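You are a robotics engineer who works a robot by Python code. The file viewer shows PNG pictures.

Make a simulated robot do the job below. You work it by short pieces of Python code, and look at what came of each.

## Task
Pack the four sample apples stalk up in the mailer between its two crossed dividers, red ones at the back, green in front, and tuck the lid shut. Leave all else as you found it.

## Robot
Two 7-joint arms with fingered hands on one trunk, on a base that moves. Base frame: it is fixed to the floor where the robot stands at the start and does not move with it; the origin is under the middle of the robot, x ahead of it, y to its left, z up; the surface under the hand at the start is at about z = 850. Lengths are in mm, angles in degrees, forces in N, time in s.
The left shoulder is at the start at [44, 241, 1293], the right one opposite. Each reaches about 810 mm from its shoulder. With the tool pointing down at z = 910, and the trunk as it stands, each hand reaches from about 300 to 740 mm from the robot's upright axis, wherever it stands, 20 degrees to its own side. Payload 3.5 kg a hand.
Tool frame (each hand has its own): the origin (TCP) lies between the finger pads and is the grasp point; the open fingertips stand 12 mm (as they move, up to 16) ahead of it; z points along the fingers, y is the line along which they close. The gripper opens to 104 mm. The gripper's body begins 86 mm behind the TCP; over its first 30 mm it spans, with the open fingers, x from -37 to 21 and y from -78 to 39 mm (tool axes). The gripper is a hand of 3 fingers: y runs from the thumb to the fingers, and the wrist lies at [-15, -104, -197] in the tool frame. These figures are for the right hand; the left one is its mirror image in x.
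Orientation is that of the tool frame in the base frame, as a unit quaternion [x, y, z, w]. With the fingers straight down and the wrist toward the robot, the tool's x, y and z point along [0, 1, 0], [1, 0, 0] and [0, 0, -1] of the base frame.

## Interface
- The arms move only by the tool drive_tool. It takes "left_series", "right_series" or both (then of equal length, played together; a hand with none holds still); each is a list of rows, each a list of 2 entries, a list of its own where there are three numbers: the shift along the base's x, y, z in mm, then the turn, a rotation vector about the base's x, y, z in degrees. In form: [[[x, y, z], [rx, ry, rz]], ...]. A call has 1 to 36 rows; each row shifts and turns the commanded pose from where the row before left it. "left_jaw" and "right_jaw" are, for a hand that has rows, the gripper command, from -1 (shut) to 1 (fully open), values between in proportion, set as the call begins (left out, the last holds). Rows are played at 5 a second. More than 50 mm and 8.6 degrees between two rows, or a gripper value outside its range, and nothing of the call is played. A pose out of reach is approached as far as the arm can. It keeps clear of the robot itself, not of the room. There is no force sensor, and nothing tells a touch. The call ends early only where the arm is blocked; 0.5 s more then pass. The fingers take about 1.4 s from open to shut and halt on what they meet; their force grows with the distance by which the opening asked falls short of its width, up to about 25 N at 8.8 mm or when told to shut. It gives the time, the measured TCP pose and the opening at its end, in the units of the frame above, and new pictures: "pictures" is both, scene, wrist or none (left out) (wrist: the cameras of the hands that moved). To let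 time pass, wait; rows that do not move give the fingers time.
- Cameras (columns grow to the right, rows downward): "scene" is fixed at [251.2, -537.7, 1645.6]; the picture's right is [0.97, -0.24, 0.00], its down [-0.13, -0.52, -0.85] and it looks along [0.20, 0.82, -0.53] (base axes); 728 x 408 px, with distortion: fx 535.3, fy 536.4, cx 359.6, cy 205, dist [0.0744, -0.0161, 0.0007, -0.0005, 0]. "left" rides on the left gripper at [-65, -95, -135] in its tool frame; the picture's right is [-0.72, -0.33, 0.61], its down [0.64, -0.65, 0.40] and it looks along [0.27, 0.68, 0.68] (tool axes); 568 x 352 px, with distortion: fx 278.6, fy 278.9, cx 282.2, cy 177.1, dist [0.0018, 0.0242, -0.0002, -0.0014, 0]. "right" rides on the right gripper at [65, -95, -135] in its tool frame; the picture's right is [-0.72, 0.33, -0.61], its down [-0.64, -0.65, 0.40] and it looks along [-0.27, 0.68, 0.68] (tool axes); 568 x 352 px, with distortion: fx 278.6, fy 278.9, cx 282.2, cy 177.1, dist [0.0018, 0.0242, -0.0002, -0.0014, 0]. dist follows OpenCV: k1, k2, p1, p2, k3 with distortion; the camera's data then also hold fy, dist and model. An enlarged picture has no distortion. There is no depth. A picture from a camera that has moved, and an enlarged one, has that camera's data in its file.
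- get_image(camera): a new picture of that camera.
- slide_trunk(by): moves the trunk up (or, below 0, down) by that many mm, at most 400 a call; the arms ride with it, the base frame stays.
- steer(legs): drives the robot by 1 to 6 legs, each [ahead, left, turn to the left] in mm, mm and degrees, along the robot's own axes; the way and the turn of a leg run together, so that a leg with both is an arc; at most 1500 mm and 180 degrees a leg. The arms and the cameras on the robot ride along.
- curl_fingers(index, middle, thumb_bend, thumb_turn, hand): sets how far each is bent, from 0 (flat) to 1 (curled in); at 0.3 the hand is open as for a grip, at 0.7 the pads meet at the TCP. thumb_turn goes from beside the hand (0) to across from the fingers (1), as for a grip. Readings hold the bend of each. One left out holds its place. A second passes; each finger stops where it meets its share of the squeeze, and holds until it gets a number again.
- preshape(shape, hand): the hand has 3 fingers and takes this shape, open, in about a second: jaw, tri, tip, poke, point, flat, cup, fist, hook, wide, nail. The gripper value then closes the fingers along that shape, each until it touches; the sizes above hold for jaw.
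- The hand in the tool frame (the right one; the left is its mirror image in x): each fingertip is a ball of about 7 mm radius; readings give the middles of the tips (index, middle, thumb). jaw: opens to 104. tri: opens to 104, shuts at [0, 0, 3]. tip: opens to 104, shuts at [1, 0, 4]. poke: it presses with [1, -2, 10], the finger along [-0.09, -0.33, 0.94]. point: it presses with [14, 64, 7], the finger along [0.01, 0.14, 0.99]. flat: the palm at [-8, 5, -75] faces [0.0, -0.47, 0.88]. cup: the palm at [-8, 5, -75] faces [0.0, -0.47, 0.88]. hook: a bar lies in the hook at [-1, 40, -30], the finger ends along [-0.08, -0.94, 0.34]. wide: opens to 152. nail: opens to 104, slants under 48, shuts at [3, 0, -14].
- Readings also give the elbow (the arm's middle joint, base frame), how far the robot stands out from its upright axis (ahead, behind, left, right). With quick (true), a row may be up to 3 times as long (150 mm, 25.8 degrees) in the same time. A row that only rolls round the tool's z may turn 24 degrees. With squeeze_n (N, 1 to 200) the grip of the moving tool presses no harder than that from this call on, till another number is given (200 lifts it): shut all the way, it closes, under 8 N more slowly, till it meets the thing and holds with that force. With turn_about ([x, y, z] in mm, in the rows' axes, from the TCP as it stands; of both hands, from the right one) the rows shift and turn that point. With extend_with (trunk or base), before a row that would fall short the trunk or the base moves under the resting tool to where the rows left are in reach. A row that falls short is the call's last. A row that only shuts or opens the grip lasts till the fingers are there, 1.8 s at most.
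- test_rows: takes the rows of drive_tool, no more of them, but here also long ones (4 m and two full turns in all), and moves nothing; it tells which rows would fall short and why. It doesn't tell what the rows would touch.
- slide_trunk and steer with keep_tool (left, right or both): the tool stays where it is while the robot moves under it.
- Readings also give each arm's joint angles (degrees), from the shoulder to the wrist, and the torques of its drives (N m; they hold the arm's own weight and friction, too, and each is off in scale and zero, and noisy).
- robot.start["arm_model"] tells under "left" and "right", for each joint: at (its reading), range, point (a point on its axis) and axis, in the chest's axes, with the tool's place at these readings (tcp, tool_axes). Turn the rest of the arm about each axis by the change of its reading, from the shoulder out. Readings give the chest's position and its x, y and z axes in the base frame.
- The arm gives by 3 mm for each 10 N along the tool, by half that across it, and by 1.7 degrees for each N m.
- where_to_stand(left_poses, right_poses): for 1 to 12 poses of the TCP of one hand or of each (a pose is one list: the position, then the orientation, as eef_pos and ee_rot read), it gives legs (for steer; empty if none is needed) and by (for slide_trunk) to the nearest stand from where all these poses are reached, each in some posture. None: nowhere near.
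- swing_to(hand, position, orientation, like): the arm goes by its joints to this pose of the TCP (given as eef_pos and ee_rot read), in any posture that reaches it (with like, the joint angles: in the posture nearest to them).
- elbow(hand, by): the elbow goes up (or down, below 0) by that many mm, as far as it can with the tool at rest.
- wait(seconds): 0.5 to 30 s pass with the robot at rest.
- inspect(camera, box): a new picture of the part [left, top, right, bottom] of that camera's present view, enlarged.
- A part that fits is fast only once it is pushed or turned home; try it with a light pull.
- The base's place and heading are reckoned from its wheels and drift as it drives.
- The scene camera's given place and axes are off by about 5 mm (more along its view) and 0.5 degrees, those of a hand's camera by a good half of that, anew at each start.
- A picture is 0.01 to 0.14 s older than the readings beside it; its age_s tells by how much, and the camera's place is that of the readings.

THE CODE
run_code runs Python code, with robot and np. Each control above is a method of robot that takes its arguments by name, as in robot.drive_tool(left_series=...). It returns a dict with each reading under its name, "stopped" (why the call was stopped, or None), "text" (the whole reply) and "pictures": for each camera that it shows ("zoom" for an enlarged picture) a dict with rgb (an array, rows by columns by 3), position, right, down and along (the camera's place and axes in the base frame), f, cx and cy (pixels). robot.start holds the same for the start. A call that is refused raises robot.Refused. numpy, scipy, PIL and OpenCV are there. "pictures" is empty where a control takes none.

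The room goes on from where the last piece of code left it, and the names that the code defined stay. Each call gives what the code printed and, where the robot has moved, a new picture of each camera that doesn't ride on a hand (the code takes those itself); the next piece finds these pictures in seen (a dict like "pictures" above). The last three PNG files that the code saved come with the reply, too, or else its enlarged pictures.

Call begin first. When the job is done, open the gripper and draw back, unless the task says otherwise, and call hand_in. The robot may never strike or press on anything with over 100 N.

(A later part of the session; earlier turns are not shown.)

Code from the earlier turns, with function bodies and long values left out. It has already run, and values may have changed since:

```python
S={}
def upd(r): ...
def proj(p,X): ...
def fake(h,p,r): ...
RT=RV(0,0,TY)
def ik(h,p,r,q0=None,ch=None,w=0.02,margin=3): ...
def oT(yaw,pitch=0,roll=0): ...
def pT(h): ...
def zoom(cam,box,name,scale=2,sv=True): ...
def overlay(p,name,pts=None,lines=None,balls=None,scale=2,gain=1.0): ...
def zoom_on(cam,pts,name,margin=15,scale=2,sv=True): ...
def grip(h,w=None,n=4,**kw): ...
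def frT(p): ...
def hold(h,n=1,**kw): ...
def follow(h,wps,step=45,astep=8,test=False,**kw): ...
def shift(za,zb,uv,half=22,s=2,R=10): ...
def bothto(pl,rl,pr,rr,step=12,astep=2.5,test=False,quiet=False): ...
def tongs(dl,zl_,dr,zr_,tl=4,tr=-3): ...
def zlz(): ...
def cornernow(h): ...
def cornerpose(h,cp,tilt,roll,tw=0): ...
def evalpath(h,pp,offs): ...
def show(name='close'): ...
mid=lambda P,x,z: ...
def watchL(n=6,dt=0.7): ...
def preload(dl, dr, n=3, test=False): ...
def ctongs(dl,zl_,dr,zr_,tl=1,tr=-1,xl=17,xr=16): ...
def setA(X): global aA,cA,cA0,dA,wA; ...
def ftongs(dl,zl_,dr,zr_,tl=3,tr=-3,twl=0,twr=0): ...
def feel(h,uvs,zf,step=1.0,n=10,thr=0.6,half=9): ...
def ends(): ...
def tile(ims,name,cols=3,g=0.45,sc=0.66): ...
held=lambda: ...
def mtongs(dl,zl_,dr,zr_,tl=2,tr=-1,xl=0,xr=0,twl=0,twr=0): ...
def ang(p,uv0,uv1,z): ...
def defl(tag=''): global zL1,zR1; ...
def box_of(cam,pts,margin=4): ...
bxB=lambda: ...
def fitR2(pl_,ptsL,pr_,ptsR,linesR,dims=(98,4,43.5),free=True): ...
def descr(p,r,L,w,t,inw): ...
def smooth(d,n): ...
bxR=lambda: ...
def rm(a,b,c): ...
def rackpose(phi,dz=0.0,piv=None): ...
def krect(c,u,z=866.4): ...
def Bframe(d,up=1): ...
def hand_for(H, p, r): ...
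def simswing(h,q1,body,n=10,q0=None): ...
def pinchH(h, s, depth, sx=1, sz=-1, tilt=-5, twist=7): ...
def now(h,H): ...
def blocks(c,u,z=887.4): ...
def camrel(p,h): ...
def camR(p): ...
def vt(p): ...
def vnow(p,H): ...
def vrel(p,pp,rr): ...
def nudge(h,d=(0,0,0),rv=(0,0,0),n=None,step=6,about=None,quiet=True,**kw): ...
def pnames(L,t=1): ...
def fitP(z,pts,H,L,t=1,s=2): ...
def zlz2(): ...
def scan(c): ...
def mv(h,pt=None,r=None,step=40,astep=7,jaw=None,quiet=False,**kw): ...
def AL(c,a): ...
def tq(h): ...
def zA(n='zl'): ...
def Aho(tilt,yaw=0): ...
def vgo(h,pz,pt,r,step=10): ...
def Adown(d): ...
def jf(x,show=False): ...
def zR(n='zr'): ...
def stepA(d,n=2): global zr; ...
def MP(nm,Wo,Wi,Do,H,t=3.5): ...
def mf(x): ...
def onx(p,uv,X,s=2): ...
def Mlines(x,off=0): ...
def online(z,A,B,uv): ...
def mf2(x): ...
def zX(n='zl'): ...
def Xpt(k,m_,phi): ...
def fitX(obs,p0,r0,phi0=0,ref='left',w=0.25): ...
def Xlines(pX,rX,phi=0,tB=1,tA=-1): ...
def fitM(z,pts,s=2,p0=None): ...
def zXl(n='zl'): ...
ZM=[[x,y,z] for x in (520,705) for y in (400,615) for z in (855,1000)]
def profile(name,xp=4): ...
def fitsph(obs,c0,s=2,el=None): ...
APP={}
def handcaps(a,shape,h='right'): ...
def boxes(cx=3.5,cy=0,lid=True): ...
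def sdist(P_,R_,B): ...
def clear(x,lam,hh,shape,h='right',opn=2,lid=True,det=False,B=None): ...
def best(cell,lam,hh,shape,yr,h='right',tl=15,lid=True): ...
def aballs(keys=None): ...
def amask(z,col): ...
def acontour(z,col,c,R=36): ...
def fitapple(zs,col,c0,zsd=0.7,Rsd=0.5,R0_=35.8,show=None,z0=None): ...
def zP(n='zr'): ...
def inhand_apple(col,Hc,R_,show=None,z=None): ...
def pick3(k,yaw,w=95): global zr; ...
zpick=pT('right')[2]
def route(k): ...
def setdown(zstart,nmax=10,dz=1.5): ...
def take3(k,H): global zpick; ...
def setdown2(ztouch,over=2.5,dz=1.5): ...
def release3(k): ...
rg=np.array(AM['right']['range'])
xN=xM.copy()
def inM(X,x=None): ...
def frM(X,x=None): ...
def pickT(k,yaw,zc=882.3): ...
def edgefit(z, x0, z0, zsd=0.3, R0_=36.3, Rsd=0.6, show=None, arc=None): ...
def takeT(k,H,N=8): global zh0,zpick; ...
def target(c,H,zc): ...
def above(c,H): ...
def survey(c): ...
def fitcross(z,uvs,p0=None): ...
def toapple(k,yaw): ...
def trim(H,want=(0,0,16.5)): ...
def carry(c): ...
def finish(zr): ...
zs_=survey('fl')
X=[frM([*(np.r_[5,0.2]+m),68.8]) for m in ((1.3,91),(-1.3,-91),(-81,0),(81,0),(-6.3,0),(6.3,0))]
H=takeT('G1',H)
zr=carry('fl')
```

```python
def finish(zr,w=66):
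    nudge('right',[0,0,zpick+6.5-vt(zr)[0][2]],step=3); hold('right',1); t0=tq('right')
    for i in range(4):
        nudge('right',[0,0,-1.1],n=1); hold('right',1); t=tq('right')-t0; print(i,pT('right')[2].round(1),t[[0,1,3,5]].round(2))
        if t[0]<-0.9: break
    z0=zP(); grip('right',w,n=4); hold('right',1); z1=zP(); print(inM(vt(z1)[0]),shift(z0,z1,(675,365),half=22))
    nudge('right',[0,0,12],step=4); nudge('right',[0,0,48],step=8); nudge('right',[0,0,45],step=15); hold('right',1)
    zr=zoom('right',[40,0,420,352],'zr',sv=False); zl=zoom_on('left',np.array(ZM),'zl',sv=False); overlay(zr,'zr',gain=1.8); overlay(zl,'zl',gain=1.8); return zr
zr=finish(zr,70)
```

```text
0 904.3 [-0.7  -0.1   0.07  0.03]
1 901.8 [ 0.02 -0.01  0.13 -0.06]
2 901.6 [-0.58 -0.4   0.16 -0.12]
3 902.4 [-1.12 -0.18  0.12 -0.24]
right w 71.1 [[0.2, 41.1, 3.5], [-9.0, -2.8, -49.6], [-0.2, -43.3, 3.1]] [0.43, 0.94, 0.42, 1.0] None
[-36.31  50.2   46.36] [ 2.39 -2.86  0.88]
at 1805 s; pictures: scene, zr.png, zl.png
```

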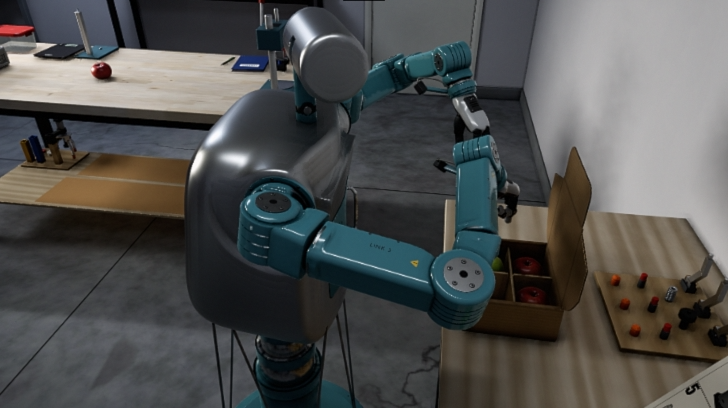

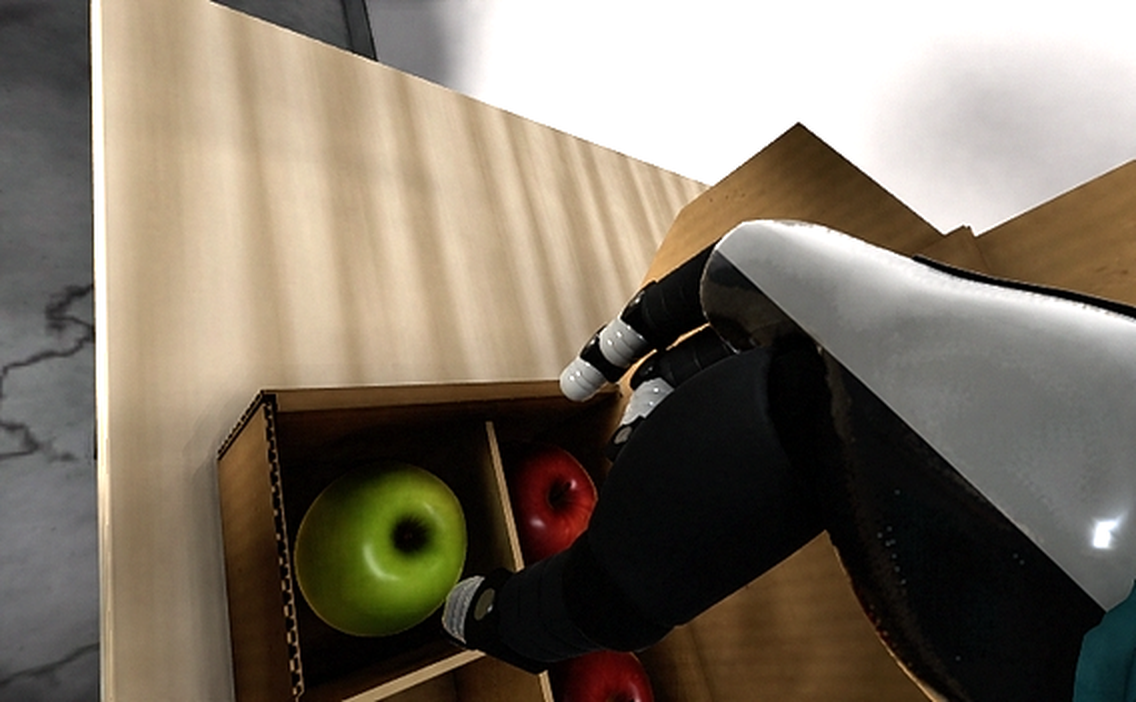

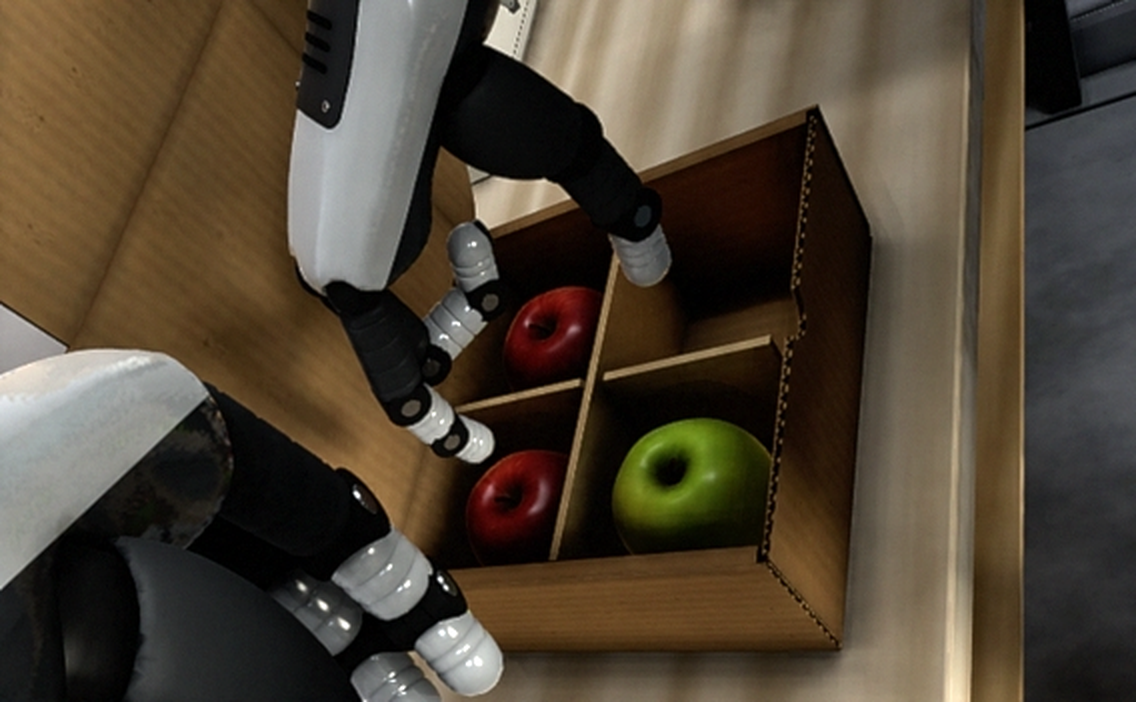

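```python
APP['G2'][:2]+=[-3,-2]
follow('right',[([590,430,1005],oT(45)),([APP['G2'][0],APP['G2'][1],1000],oT(45))],step=30,astep=5); grip('right',92,n=3); mv('right',[*APP['G2'][:2],960],oT(45),step=20)
H=pickT('G2',45)
```

```text
right T [ 578.6  152.7 1001. ] ypr [45.   0.1 -0.2] w 71.3 q [72, 83, -54, 112, 102, -64, -19] elb [ 260.  -35. 1151.] stop None
right w 94.2 [[0.6, 51.2, 4.1], [-9.7, -4.5, -46.6], [0.5, -53.7, 2.5]] [0.34, 0.93, 0.34, 0.98] None
right T [580.  152.3 959.7] ypr [44.9  0.1  0.2] w 94.2 q [67, 83, -56, 112, 100, -58, -21] elb [ 257.  -39. 1146.] stop None
apple G [578.5 152.2 882.3  35.4] inliers 176 of 194
apple G [580.3 153.4 882.3  35.6] inliers 156 of 202
apple G [578.1 152.6 882.3  35.4] inliers 135 of 182
in tool [ 0.4 -1.5 15.5] [579.5 153.4 897.8]
at 1815 s; pictures: scene, ap0.png
```

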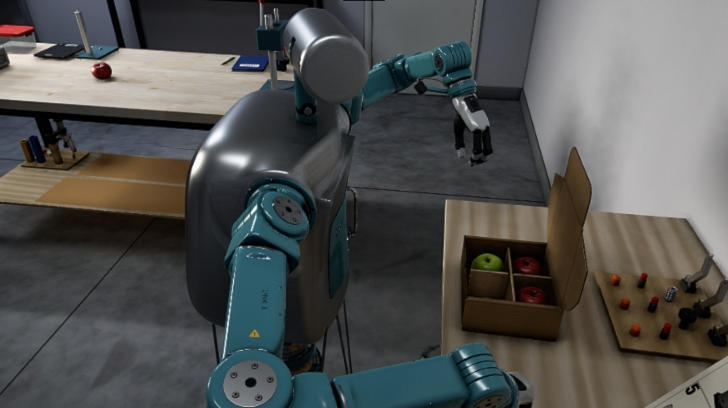

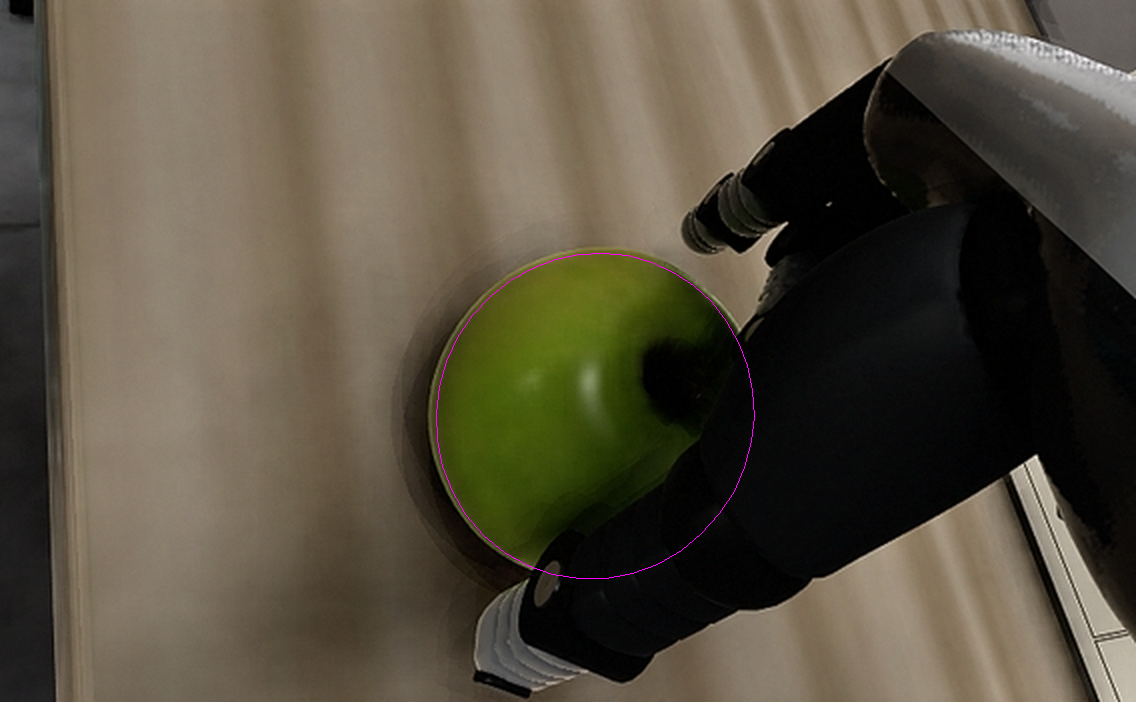

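```python
H=trim(H,(0,-0.7,15.5)); H=takeT('G2',H)
```

```text
right w 65.6 [[-0.6, 43.8, 5.0], [-9.1, -2.4, -59.9], [0.9, -33.6, 3.0]] [0.41, 1.0, 0.5, 1.0] None
apple G [584.5 159.  883.9  35.4] inliers 127 of 192
   in tool [ 0.2  7.3 15.2] w 65.6 [-0.6, 43.8, 5.0] [0.9, -33.6, 3.0]
apple G [583.5 158.3 894.1  35.4] inliers 127 of 190
   in tool [ 0.3  7.2 15.1] w 65.6 [-0.6, 43.8, 5.0] [0.9, -33.6, 3.0]
apple G [583.4 158.3 893.9  35.4] inliers 131 of 186
   in tool [ 0.3  7.1 15.1] w 65.6 [-0.6, 43.8, 5.0] [0.9, -33.6, 3.0]
shift [  7.59 -10.     0.88] [-0.03 -0.06  1.  ] [-0.02 -0.02  1.  ]
at 1822 s; pictures: scene, ap0.png
```

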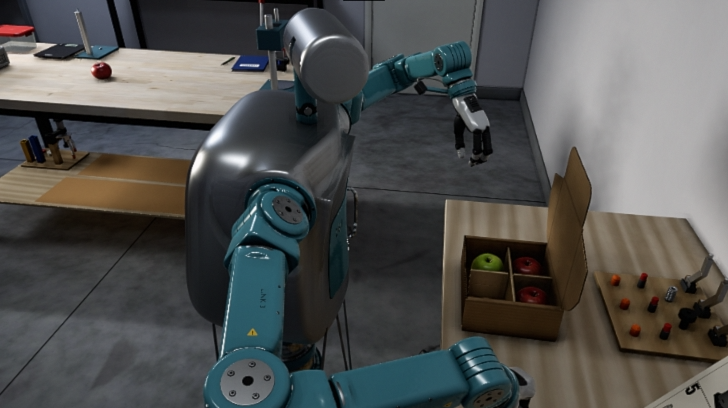

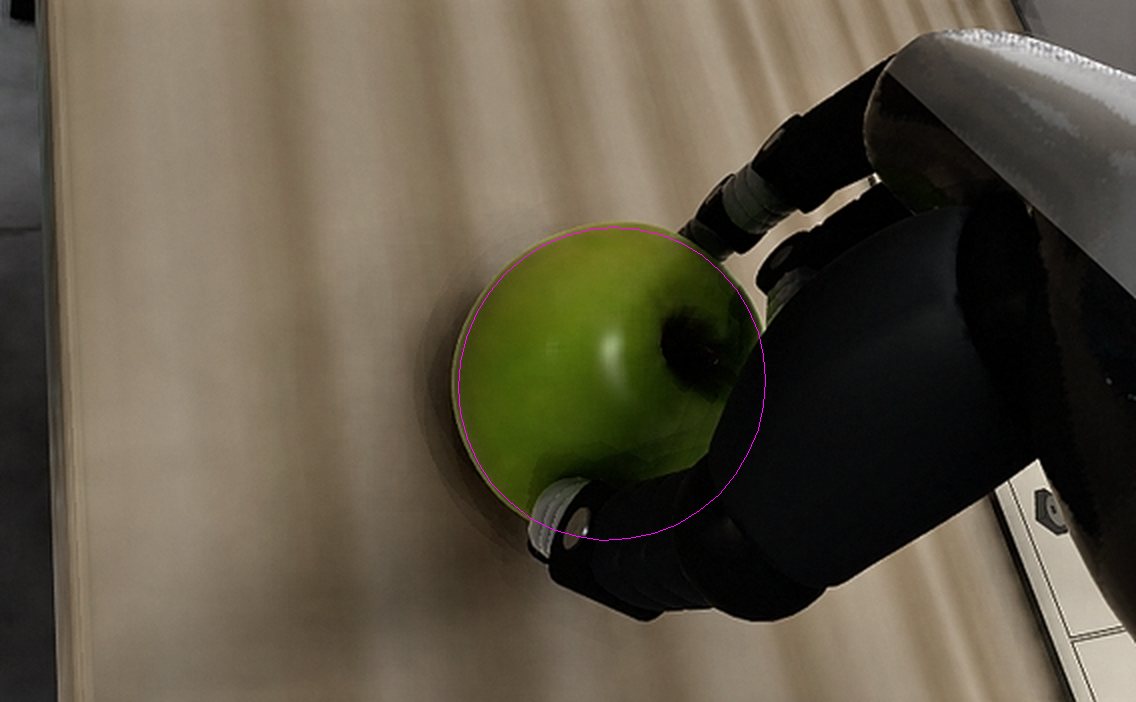

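```python
nudge('right',[0,0,zpick+0.3-vt(zP())[0][2]],step=3); hold('right',2); grip('right',92,n=5); hold('right',1)
z=zP(); APP['G2']=fitapple([z],'G',[583,158,882.3],z0=882.3,zsd=0.2); t_,r_=vt(z); H=r_.inv().apply(APP['G2'][:3]-t_); print(H)
H=trim(H,(0,0.3,15.8)); z=zP(); x=fitapple([z],'G',APP['G2'],z0=882.3,zsd=0.2,show='ap'); t_,r_=vt(z); H=r_.inv().apply(x[:3]-t_); print(H,t_)
```

```text
right w 93.3 [[-0.7, 49.5, 4.7], [-8.8, -4.2, -46.1], [0.3, -53.8, 2.3]] [0.35, 0.93, 0.35, 0.98] None
apple G [584.7 157.7 882.3  35.5] inliers 138 of 200
[-0.53  6.71 16.97]
apple G [583.8 157.9 882.3  35.4] inliers 140 of 190
[ 0.05  0.4  15.69] [583.45 157.64 897.98]
at 1827 s; pictures: scene, ap0.png
```

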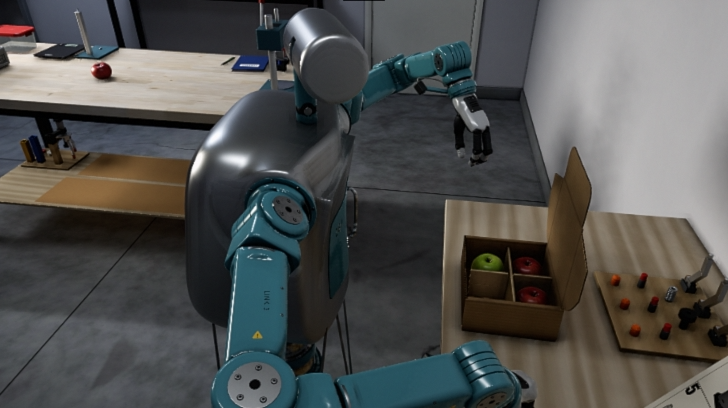

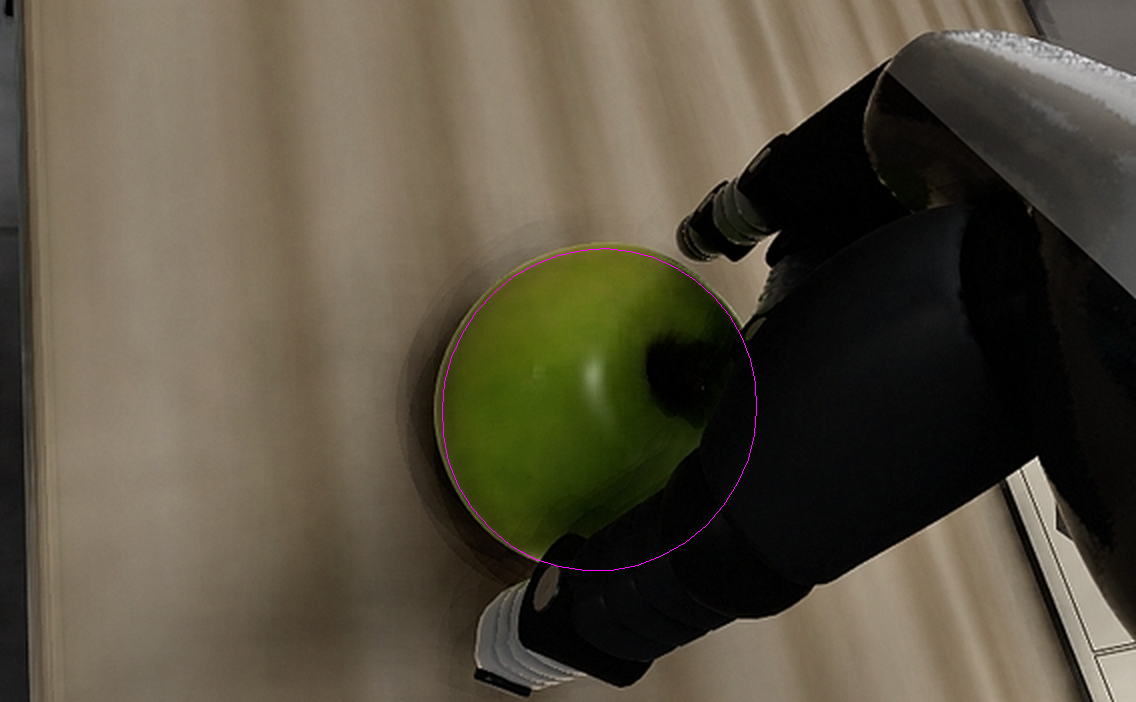

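```python
nudge('right',[0,0,65],step=10)
upd(robot.preshape(shape='jaw',hand='right')); print(S['right_fingertips'],S['right_bend']); hold('right',2)
upd(robot.preshape(shape='tip',hand='right')); print(S['right_fingertips'],S['right_bend']); grip('right',92,n=3); hold('right',2); print(S['right_fingertips'])
z=zP(); overlay(z,'zr',gain=1.8)
```

```text
[[5.6, 57.0, 3.1], [-11.4, 53.6, 4.7], [-0.7, -58.9, 2.5]] [0.31, 0.35, 0.3, 0.97]
[[0.5, 59.2, 1.6], [-8.6, -2.6, -42.4], [-0.7, -58.9, 2.5]] [0.3, 0.9, 0.3, 0.97]
right w 90.3 [[0.4, 52.9, 4.6], [-9.2, -4.0, -47.0], [0.1, -53.7, 3.2]] [0.34, 0.93, 0.35, 0.98] None
[[0.4, 52.9, 4.6], [-9.2, -4.0, -47.0], [0.1, -53.7, 3.2]]
at 1832 s; pictures: scene, zr.png
```

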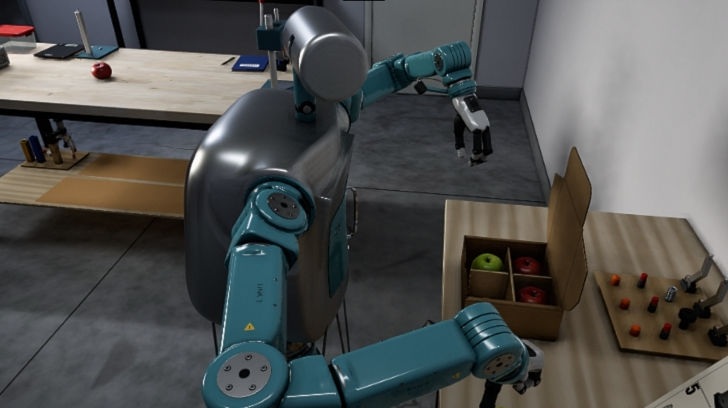

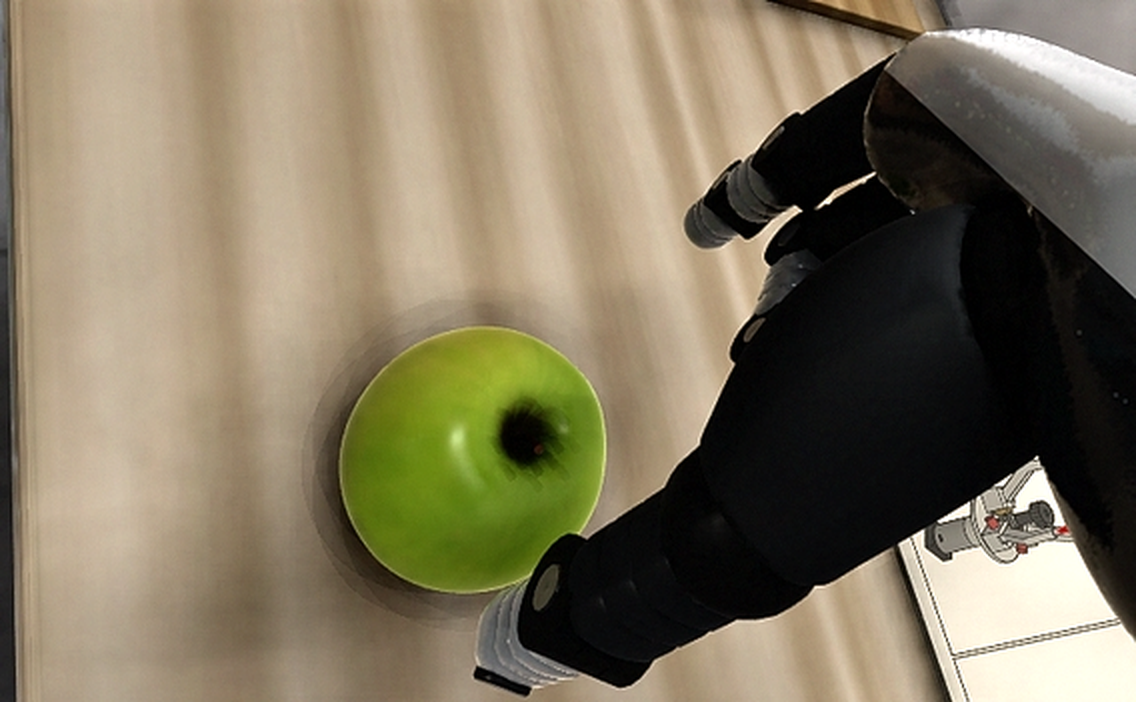

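```python
H=pickT('G2',45); H=trim(H,(0,-0.3,15.8)); H=takeT('G2',H)
```

```text
apple G [584.6 158.4 882.3  35.4] inliers 174 of 191
apple G [584.4 158.5 882.3  35.3] inliers 160 of 206
apple G [585.  157.8 882.3  35.6] inliers 136 of 175
in tool [-0.  -0.2 17.4] [585.2 158.  899.7]
right w 61.2 [[-0.8, 34.8, 3.6], [-8.9, -2.9, -59.3], [-0.3, -40.4, 2.5]] [0.48, 1.0, 0.44, 1.0] None
apple G [585.3 158.7 882.4  35.6] inliers 132 of 181
   in tool [-0.5  0.2 16.9] w 61.2 [-0.8, 34.8, 3.6] [-0.3, -40.4, 2.5]
apple G [585.  158.8 890.2  35.6] inliers 136 of 178
   in tool [-0.6  0.4 17.8] w 61.2 [-0.8, 34.8, 3.6] [-0.3, -40.4, 2.5]
apple G [584.7 159.4 890.3  35.6] inliers 132 of 184
   in tool [ 0.1  0.6 17.6] w 59.4 [-0.3, 35.7, 3.8] [1.2, -40.8, 3.1]
shift [0.76 0.6  0.97] [-1.26  0.71  0.99] [-0.27 -1.55  0.99]
at 1843 s; pictures: scene, ap0.png
```

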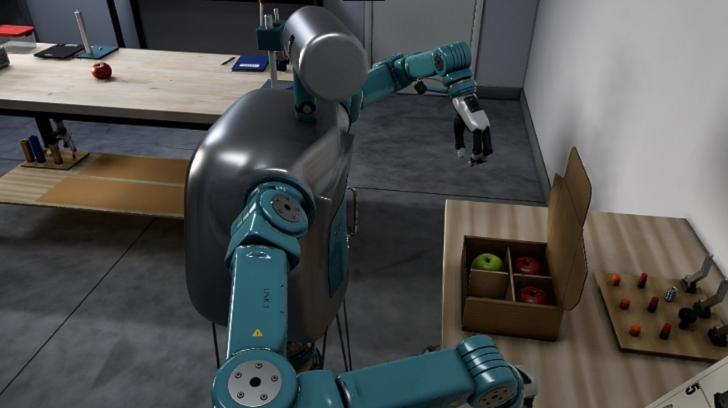

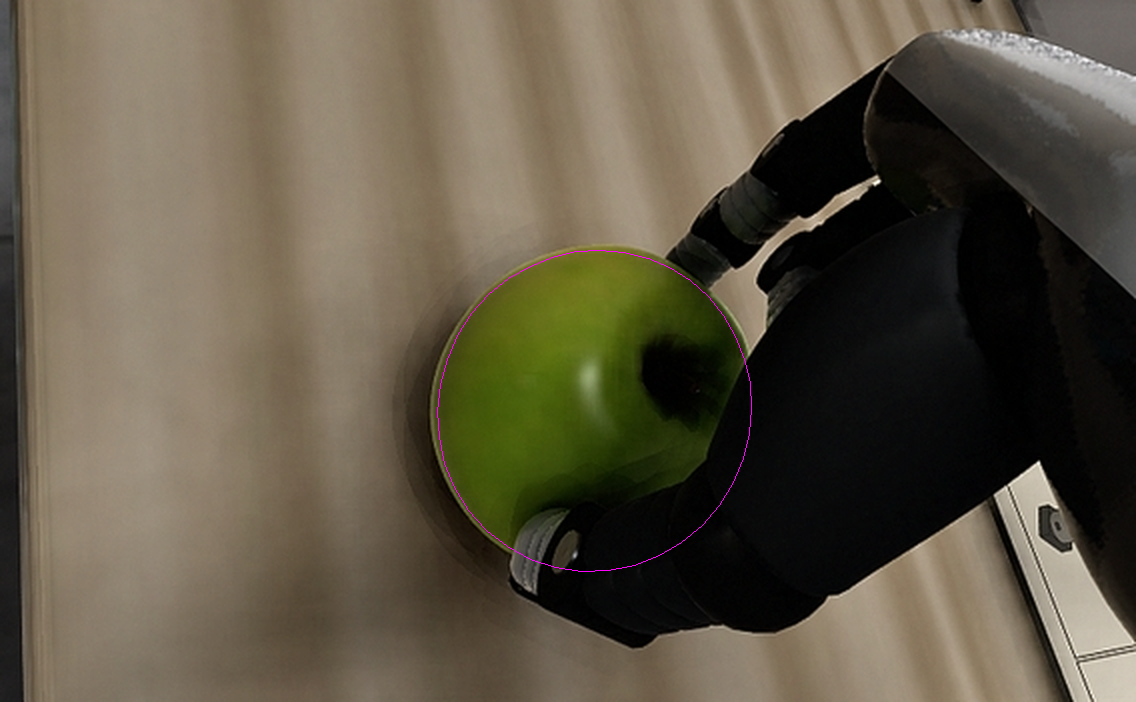

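```python
zr=carry('fr')
```

```text
right T [ 577.4  456.7 1003.6] ypr [44.4 -0.1 -0.1] w 60.1 q [86, 34, -67, 120, 65, -79, 38] elb [ 458.  114. 1116.] stop None
creep [-7.16 -4.58  0.85] 60.1
[-36.56 -49.18  57.86] [-37.2  -49.2   56.69] 60.0 [-1.87 -0.01  0.94]
at 1851 s; pictures: scene, zr.png, zl.png
```

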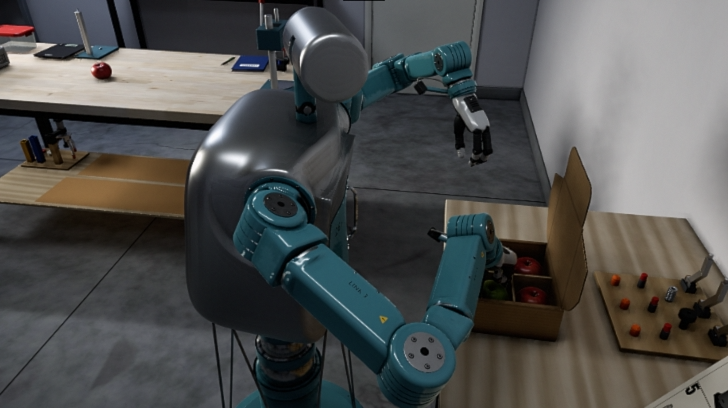

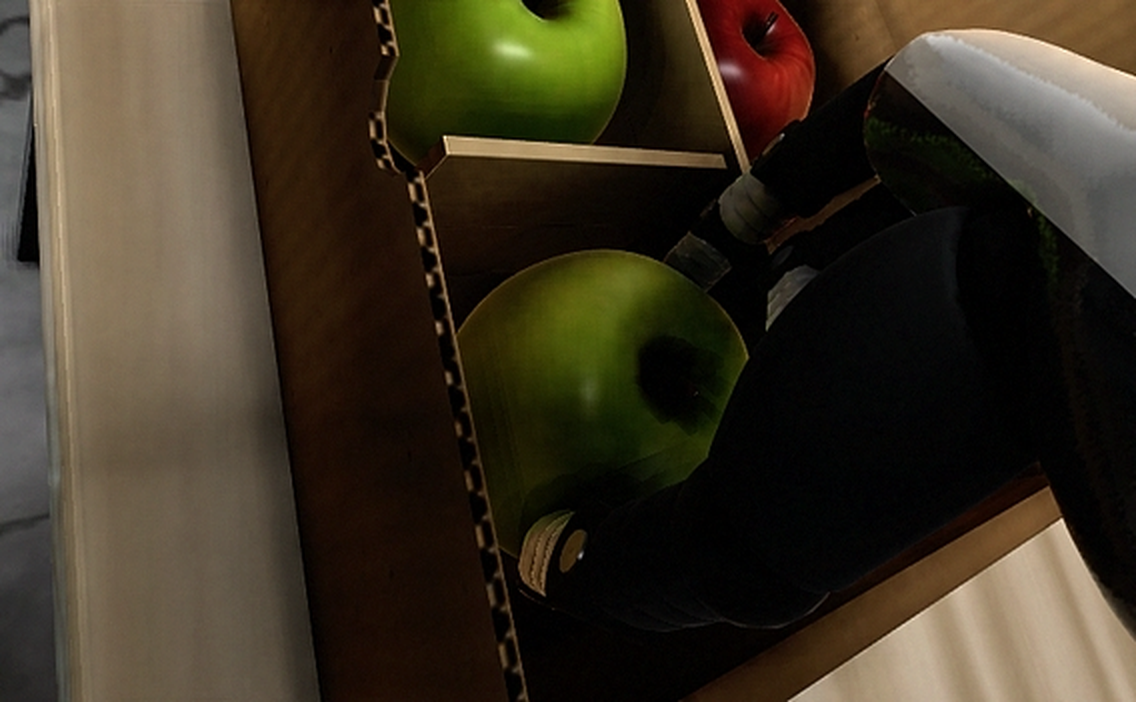

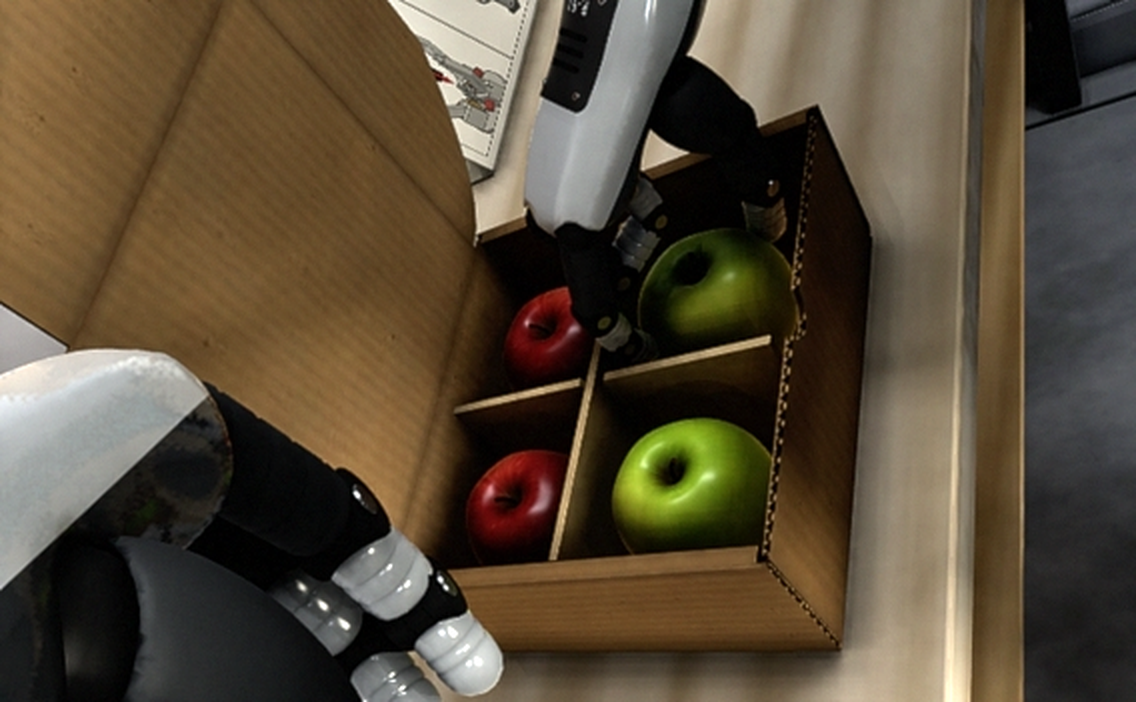

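```python
zr=finish(zr,67)
```

```text
0 904.8 [0.07 0.17 0.09 0.  ]
1 905.0 [-0.52 -0.16  0.1  -0.19]
2 904.7 [-1.19  0.04 -0.04 -0.36]
right w 67.9 [[-0.6, 40.5, 3.7], [-9.5, -3.4, -49.0], [-0.1, -42.2, 3.0]] [0.44, 0.94, 0.43, 1.0] None
[-36.94 -49.63  49.22] [ 2.81 -1.31  0.93]
at 1861 s; pictures: scene, zr.png, zl.png
```

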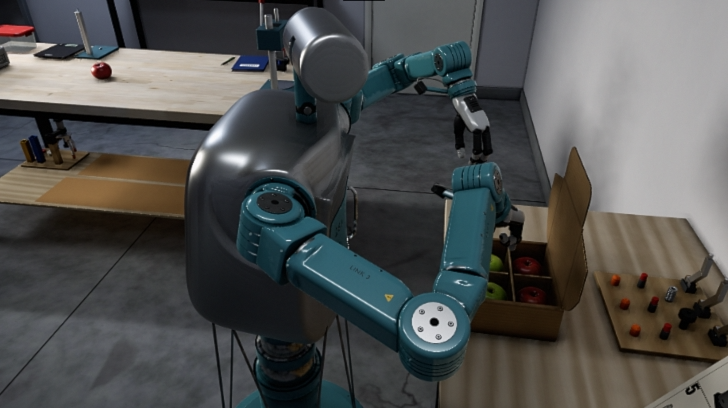

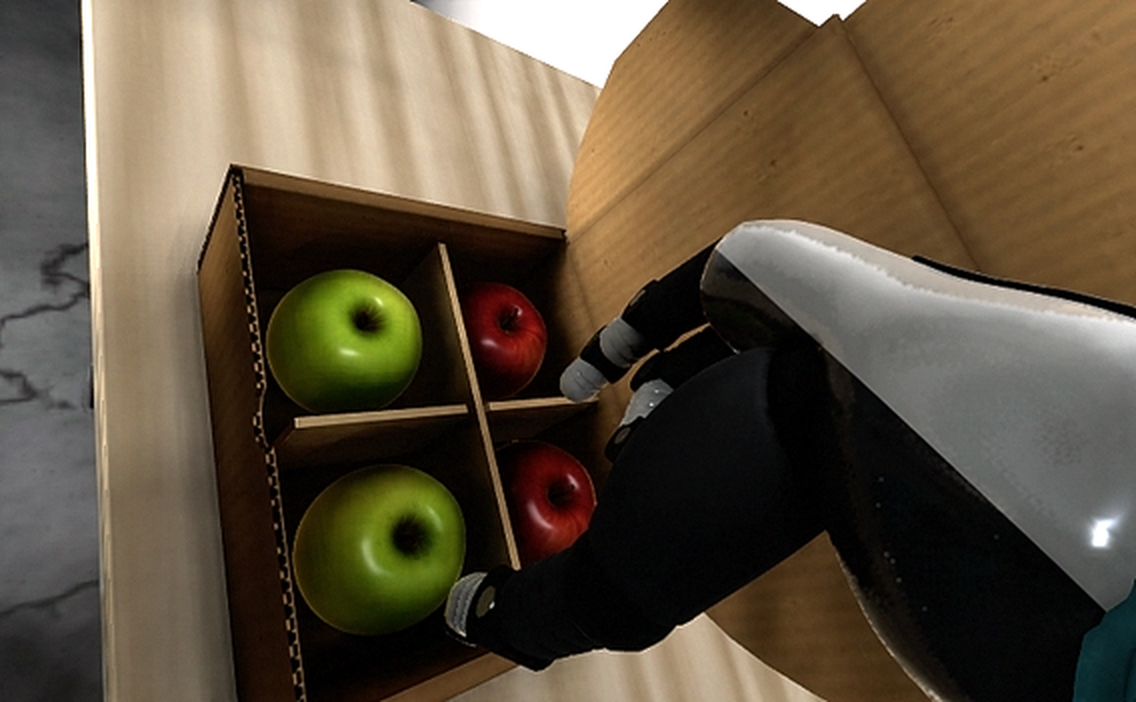

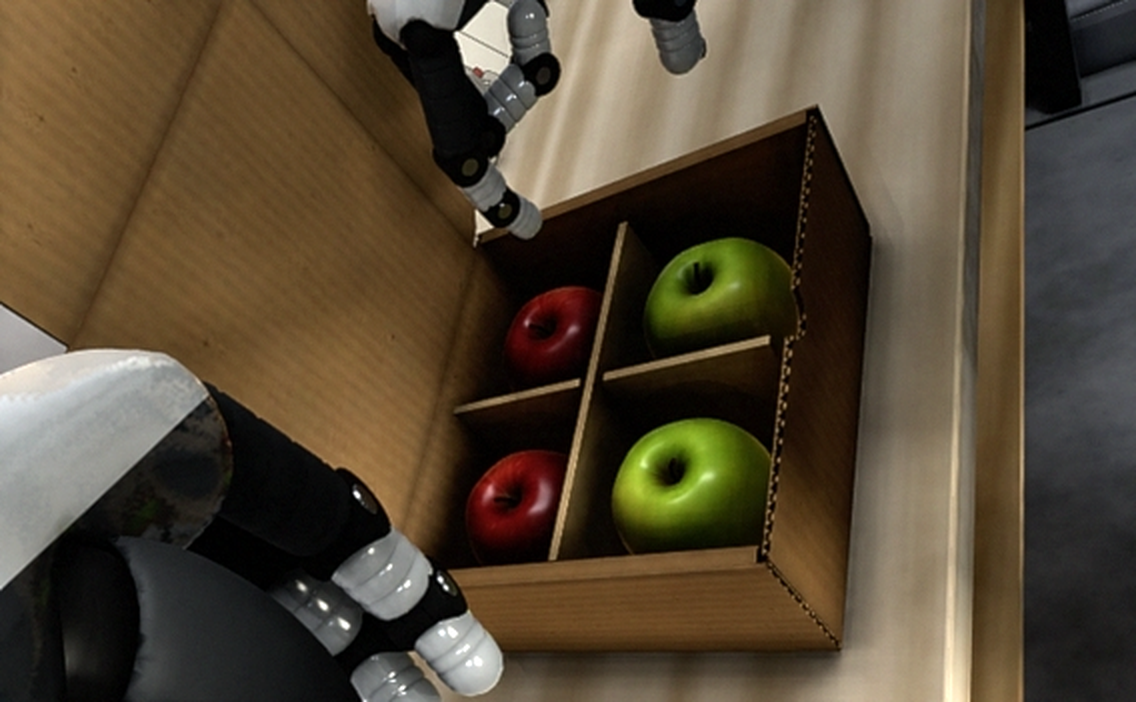

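```python
LP=np.array([[702,340,1103],[702,676,1103],[702,410,1190],[702,606,1190],[702,410,940],[702,606,940],[528,403,936],[528,613,936]])
for X,Y,Z,yaw,pit in [(480,330,1100,5,20),(480,300,1120,10,25),(500,280,1120,10,30),(500,280,1120,0,25),(470,300,1150,10,20)]:
    f=fake('right',np.array([X,Y,Z]),RT.inv()*oT(yaw,pit)); print((X,Y,Z,yaw,pit),proj(f,LP).round().astype(int).tolist()); 
    print(ik('right',frT([X,Y,Z]),oT(yaw,pit))[0].round())
```

```text
(480, 330, 1100, 5, 20) [[303, 126], [89, -94], [315, 32], [182, -119], [193, 166], [84, 68], [116, 242], [-94, 79]]
[ 119.   48.  -72.  141.   75. -100.   84.]
(480, 300, 1120, 10, 25) [[277, 140], [87, -54], [285, 52], [168, -74], [172, 180], [73, 86], [79, 244], [-108, 82]]
[120.  66. -68. 141.  80. -86.  65.]
(500, 280, 1120, 10, 30) [[254, 142], [49, -58], [260, 51], [136, -77], [143, 187], [32, 88], [24, 255], [-199, 71]]
[113.  76. -67. 141.  74. -75.  57.]
(500, 280, 1120, 0, 25) [[241, 114], [-37, -143], [244, 10], [75, -168], [125, 163], [-20, 54], [13, 252], [-325, 56]]
[117.  62. -67. 141.  72. -97.  74.]
(470, 300, 1150, 10, 20) [[274, 143], [93, -46], [282, 59], [168, -66], [177, 176], [85, 87], [89, 240], [-74, 95]]
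[123.  64. -62. 141.  89. -93.  68.]
at 1861 s; pictures: none, as the robot has not moved
```

```python
def score(h,v):
    f=fake(h,np.array(v[:3]),RT.inv()*oT(v[3],v[4],v[5])); uv=proj(f,LP)
    if h=='left': uv[:,0]=567-uv[:,0]
    # hand occupies roughly right/below the line
    m=np.minimum.reduce([uv[:,0]-10,uv[:,1]-10,340-uv[:,1],555-uv[:,0],np.maximum(265-uv[:,0]-np.maximum(uv[:,1]-250,0)*0.8,100-uv[:,1])])
    return m.min()
rng=np.random.default_rng(0); res=[]
for i in range(6000):
    v=np.r_[rng.uniform(440,560),rng.uniform(230,480),rng.uniform(1050,1250),rng.uniform(10,70),rng.uniform(0,45),rng.uniform(-30,30)]
    res.append((score('right',v),v))
res.sort(key=lambda a:-a[0])
for s,v in res[:25]:
    q,e=ik('right',frT(v[:3]),oT(*v[3:])); print(round(s),v.round(),q.round(),round(e), int(np.minimum(q-rg[:,0],rg[:,1]-q).min()))
```

```text
8 [ 469.  239. 1217.   33.   39.   12.] [124. 108. -73. 139. 124. -45.   3.] 0 5
3 [ 532.  246. 1242.   41.   24.    4.] [ 93.  77. -33. 119. 111. -73.  11.] 0 24
2 [ 463.  246. 1217.   53.   38.  -13.] [125. 107. -70. 141. 123. -46. -10.] 3 3
1 [ 530.  239. 1217.   51.   36.   -3.] [106.  94. -62. 126. 127. -46. -17.] 0 18
1 [ 449.  238. 1246.   43.   22.  -19.] [111.  84. -33. 139. 108. -83.  20.] 0 5
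0 [ 489.  230. 1223.   39.   28.    1.] [111.  96. -54. 131. 118. -60.   7.] 0 12
0 [ 475.  252. 1212.   17.   23.   20.] [111.  97. -53. 139. 110. -60.  38.] 0 5
-1 [ 442.  246. 1220.   10.   18.   16.] [113.  92. -41. 141. 110. -78.  53.] 0 3
-3 [ 440.  254. 1218.   27.   30.    3.] [  71.   56.   19.  141.  101. -106.   41.] 22 3
-3 [ 503.  241. 1169.   13.   20.   25.] [106. 100. -62. 138. 107. -52.  36.] 0 6
-4 [ 482.  255. 1198.   24.   26.   13.] [110.  98. -56. 140. 109. -56.  30.] 0 3
-4 [ 473.  250. 1241.   50.   34.  -14.] [117.  99. -56. 138. 116. -53.   2.] 0 5
-5 [ 487.  231. 1230.   17.   14.   25.] [104.  88. -45. 124. 117. -74.  35.] 0 19
-5 [ 556.  238. 1234.   40.   26.   22.] [ 69.  59.  -5. 107. 110. -86.  10.] 0 29
-6 [ 440.  247. 1249.   58.   27.  -21.] [120.  96. -49. 137. 122. -64.  -3.] 0 6
-7 [ 461.  243. 1194.   30.   23.   -1.] [113.  96. -51. 141. 109. -67.  26.] 9 3
-8 [ 482.  287. 1240.   23.   22.   12.] [103.  77. -35. 135. 103. -77.  46.] 0 9
-8 [ 450.  256. 1221.   31.   26.    0.] [114.  93. -45. 141. 111. -69.  29.] 4 3
-9 [ 441.  261. 1208.   36.   37.    3.] [121. 107. -63. 141. 124. -50.   6.] 26 3
-9 [ 513.  263. 1196.   31.   19.   -1.] [ 99.  79. -42. 135.  97. -74.  31.] 0 8
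-9 [ 512.  262. 1242.   53.   15.  -29.] [105.  68. -35. 133.  94. -88.  10.] 0 10
-9 [ 523.  262. 1202.   49.   33.   -8.] [103.  93. -57. 135. 111. -46.  -0.] 0 9
-9 [ 485.  244. 1172.   35.   22.   -5.] [107.  94. -53. 141. 103. -64.  21.] 7 3
-10 [ 549.  233. 1189.   31.   13.   17.] [ 90.  78. -41. 115. 112. -74.  16.] 0 28
-10 [ 522.  235. 1203.   35.   41.   16.] [116. 101. -79. 129. 134. -38. -14.] 0 14
at 1861 s; pictures: none, as the robot has not moved
```

```python
follow('right',[([560,380,1080],oT(45,5)),([532,246,1220],oT(42,26,3))],step=35,astep=6)
follow('left',[([532,770,1220],oT(-42,26,-3))],step=35,astep=6); hold('left',2)
LPa=np.r_[LP,[[528,403,855],[528,613,855]]]
zR=zoom_on('right',LP,'zR',margin=12,sv=False); zL=zoom_on('left',LP,'zL',margin=12,sv=False); zS=zoom('scene',[440,130,620,350],'zS',sv=False)
overlay(zR,'zR',gain=1.5); overlay(zL,'zL',gain=1.5); overlay(zS,'zS',gain=1.5)
```

```text
right T [ 531.3  247.2 1219.3] ypr [41.8 26.2  3. ] w 67.8 q [84, 84, -32, 124, 113, -63, 6] elb [ 249.  -42. 1177.] stop None
left T [ 532.6  770.6 1220.2] ypr [-42.1  25.8  -3. ] w 26.7 q [93, 86, -42, 121, 116, -62, 1] elb [ 237. 1040. 1178.] stop None
at 1865 s; pictures: scene, zR.png, zL.png, zS.png
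```

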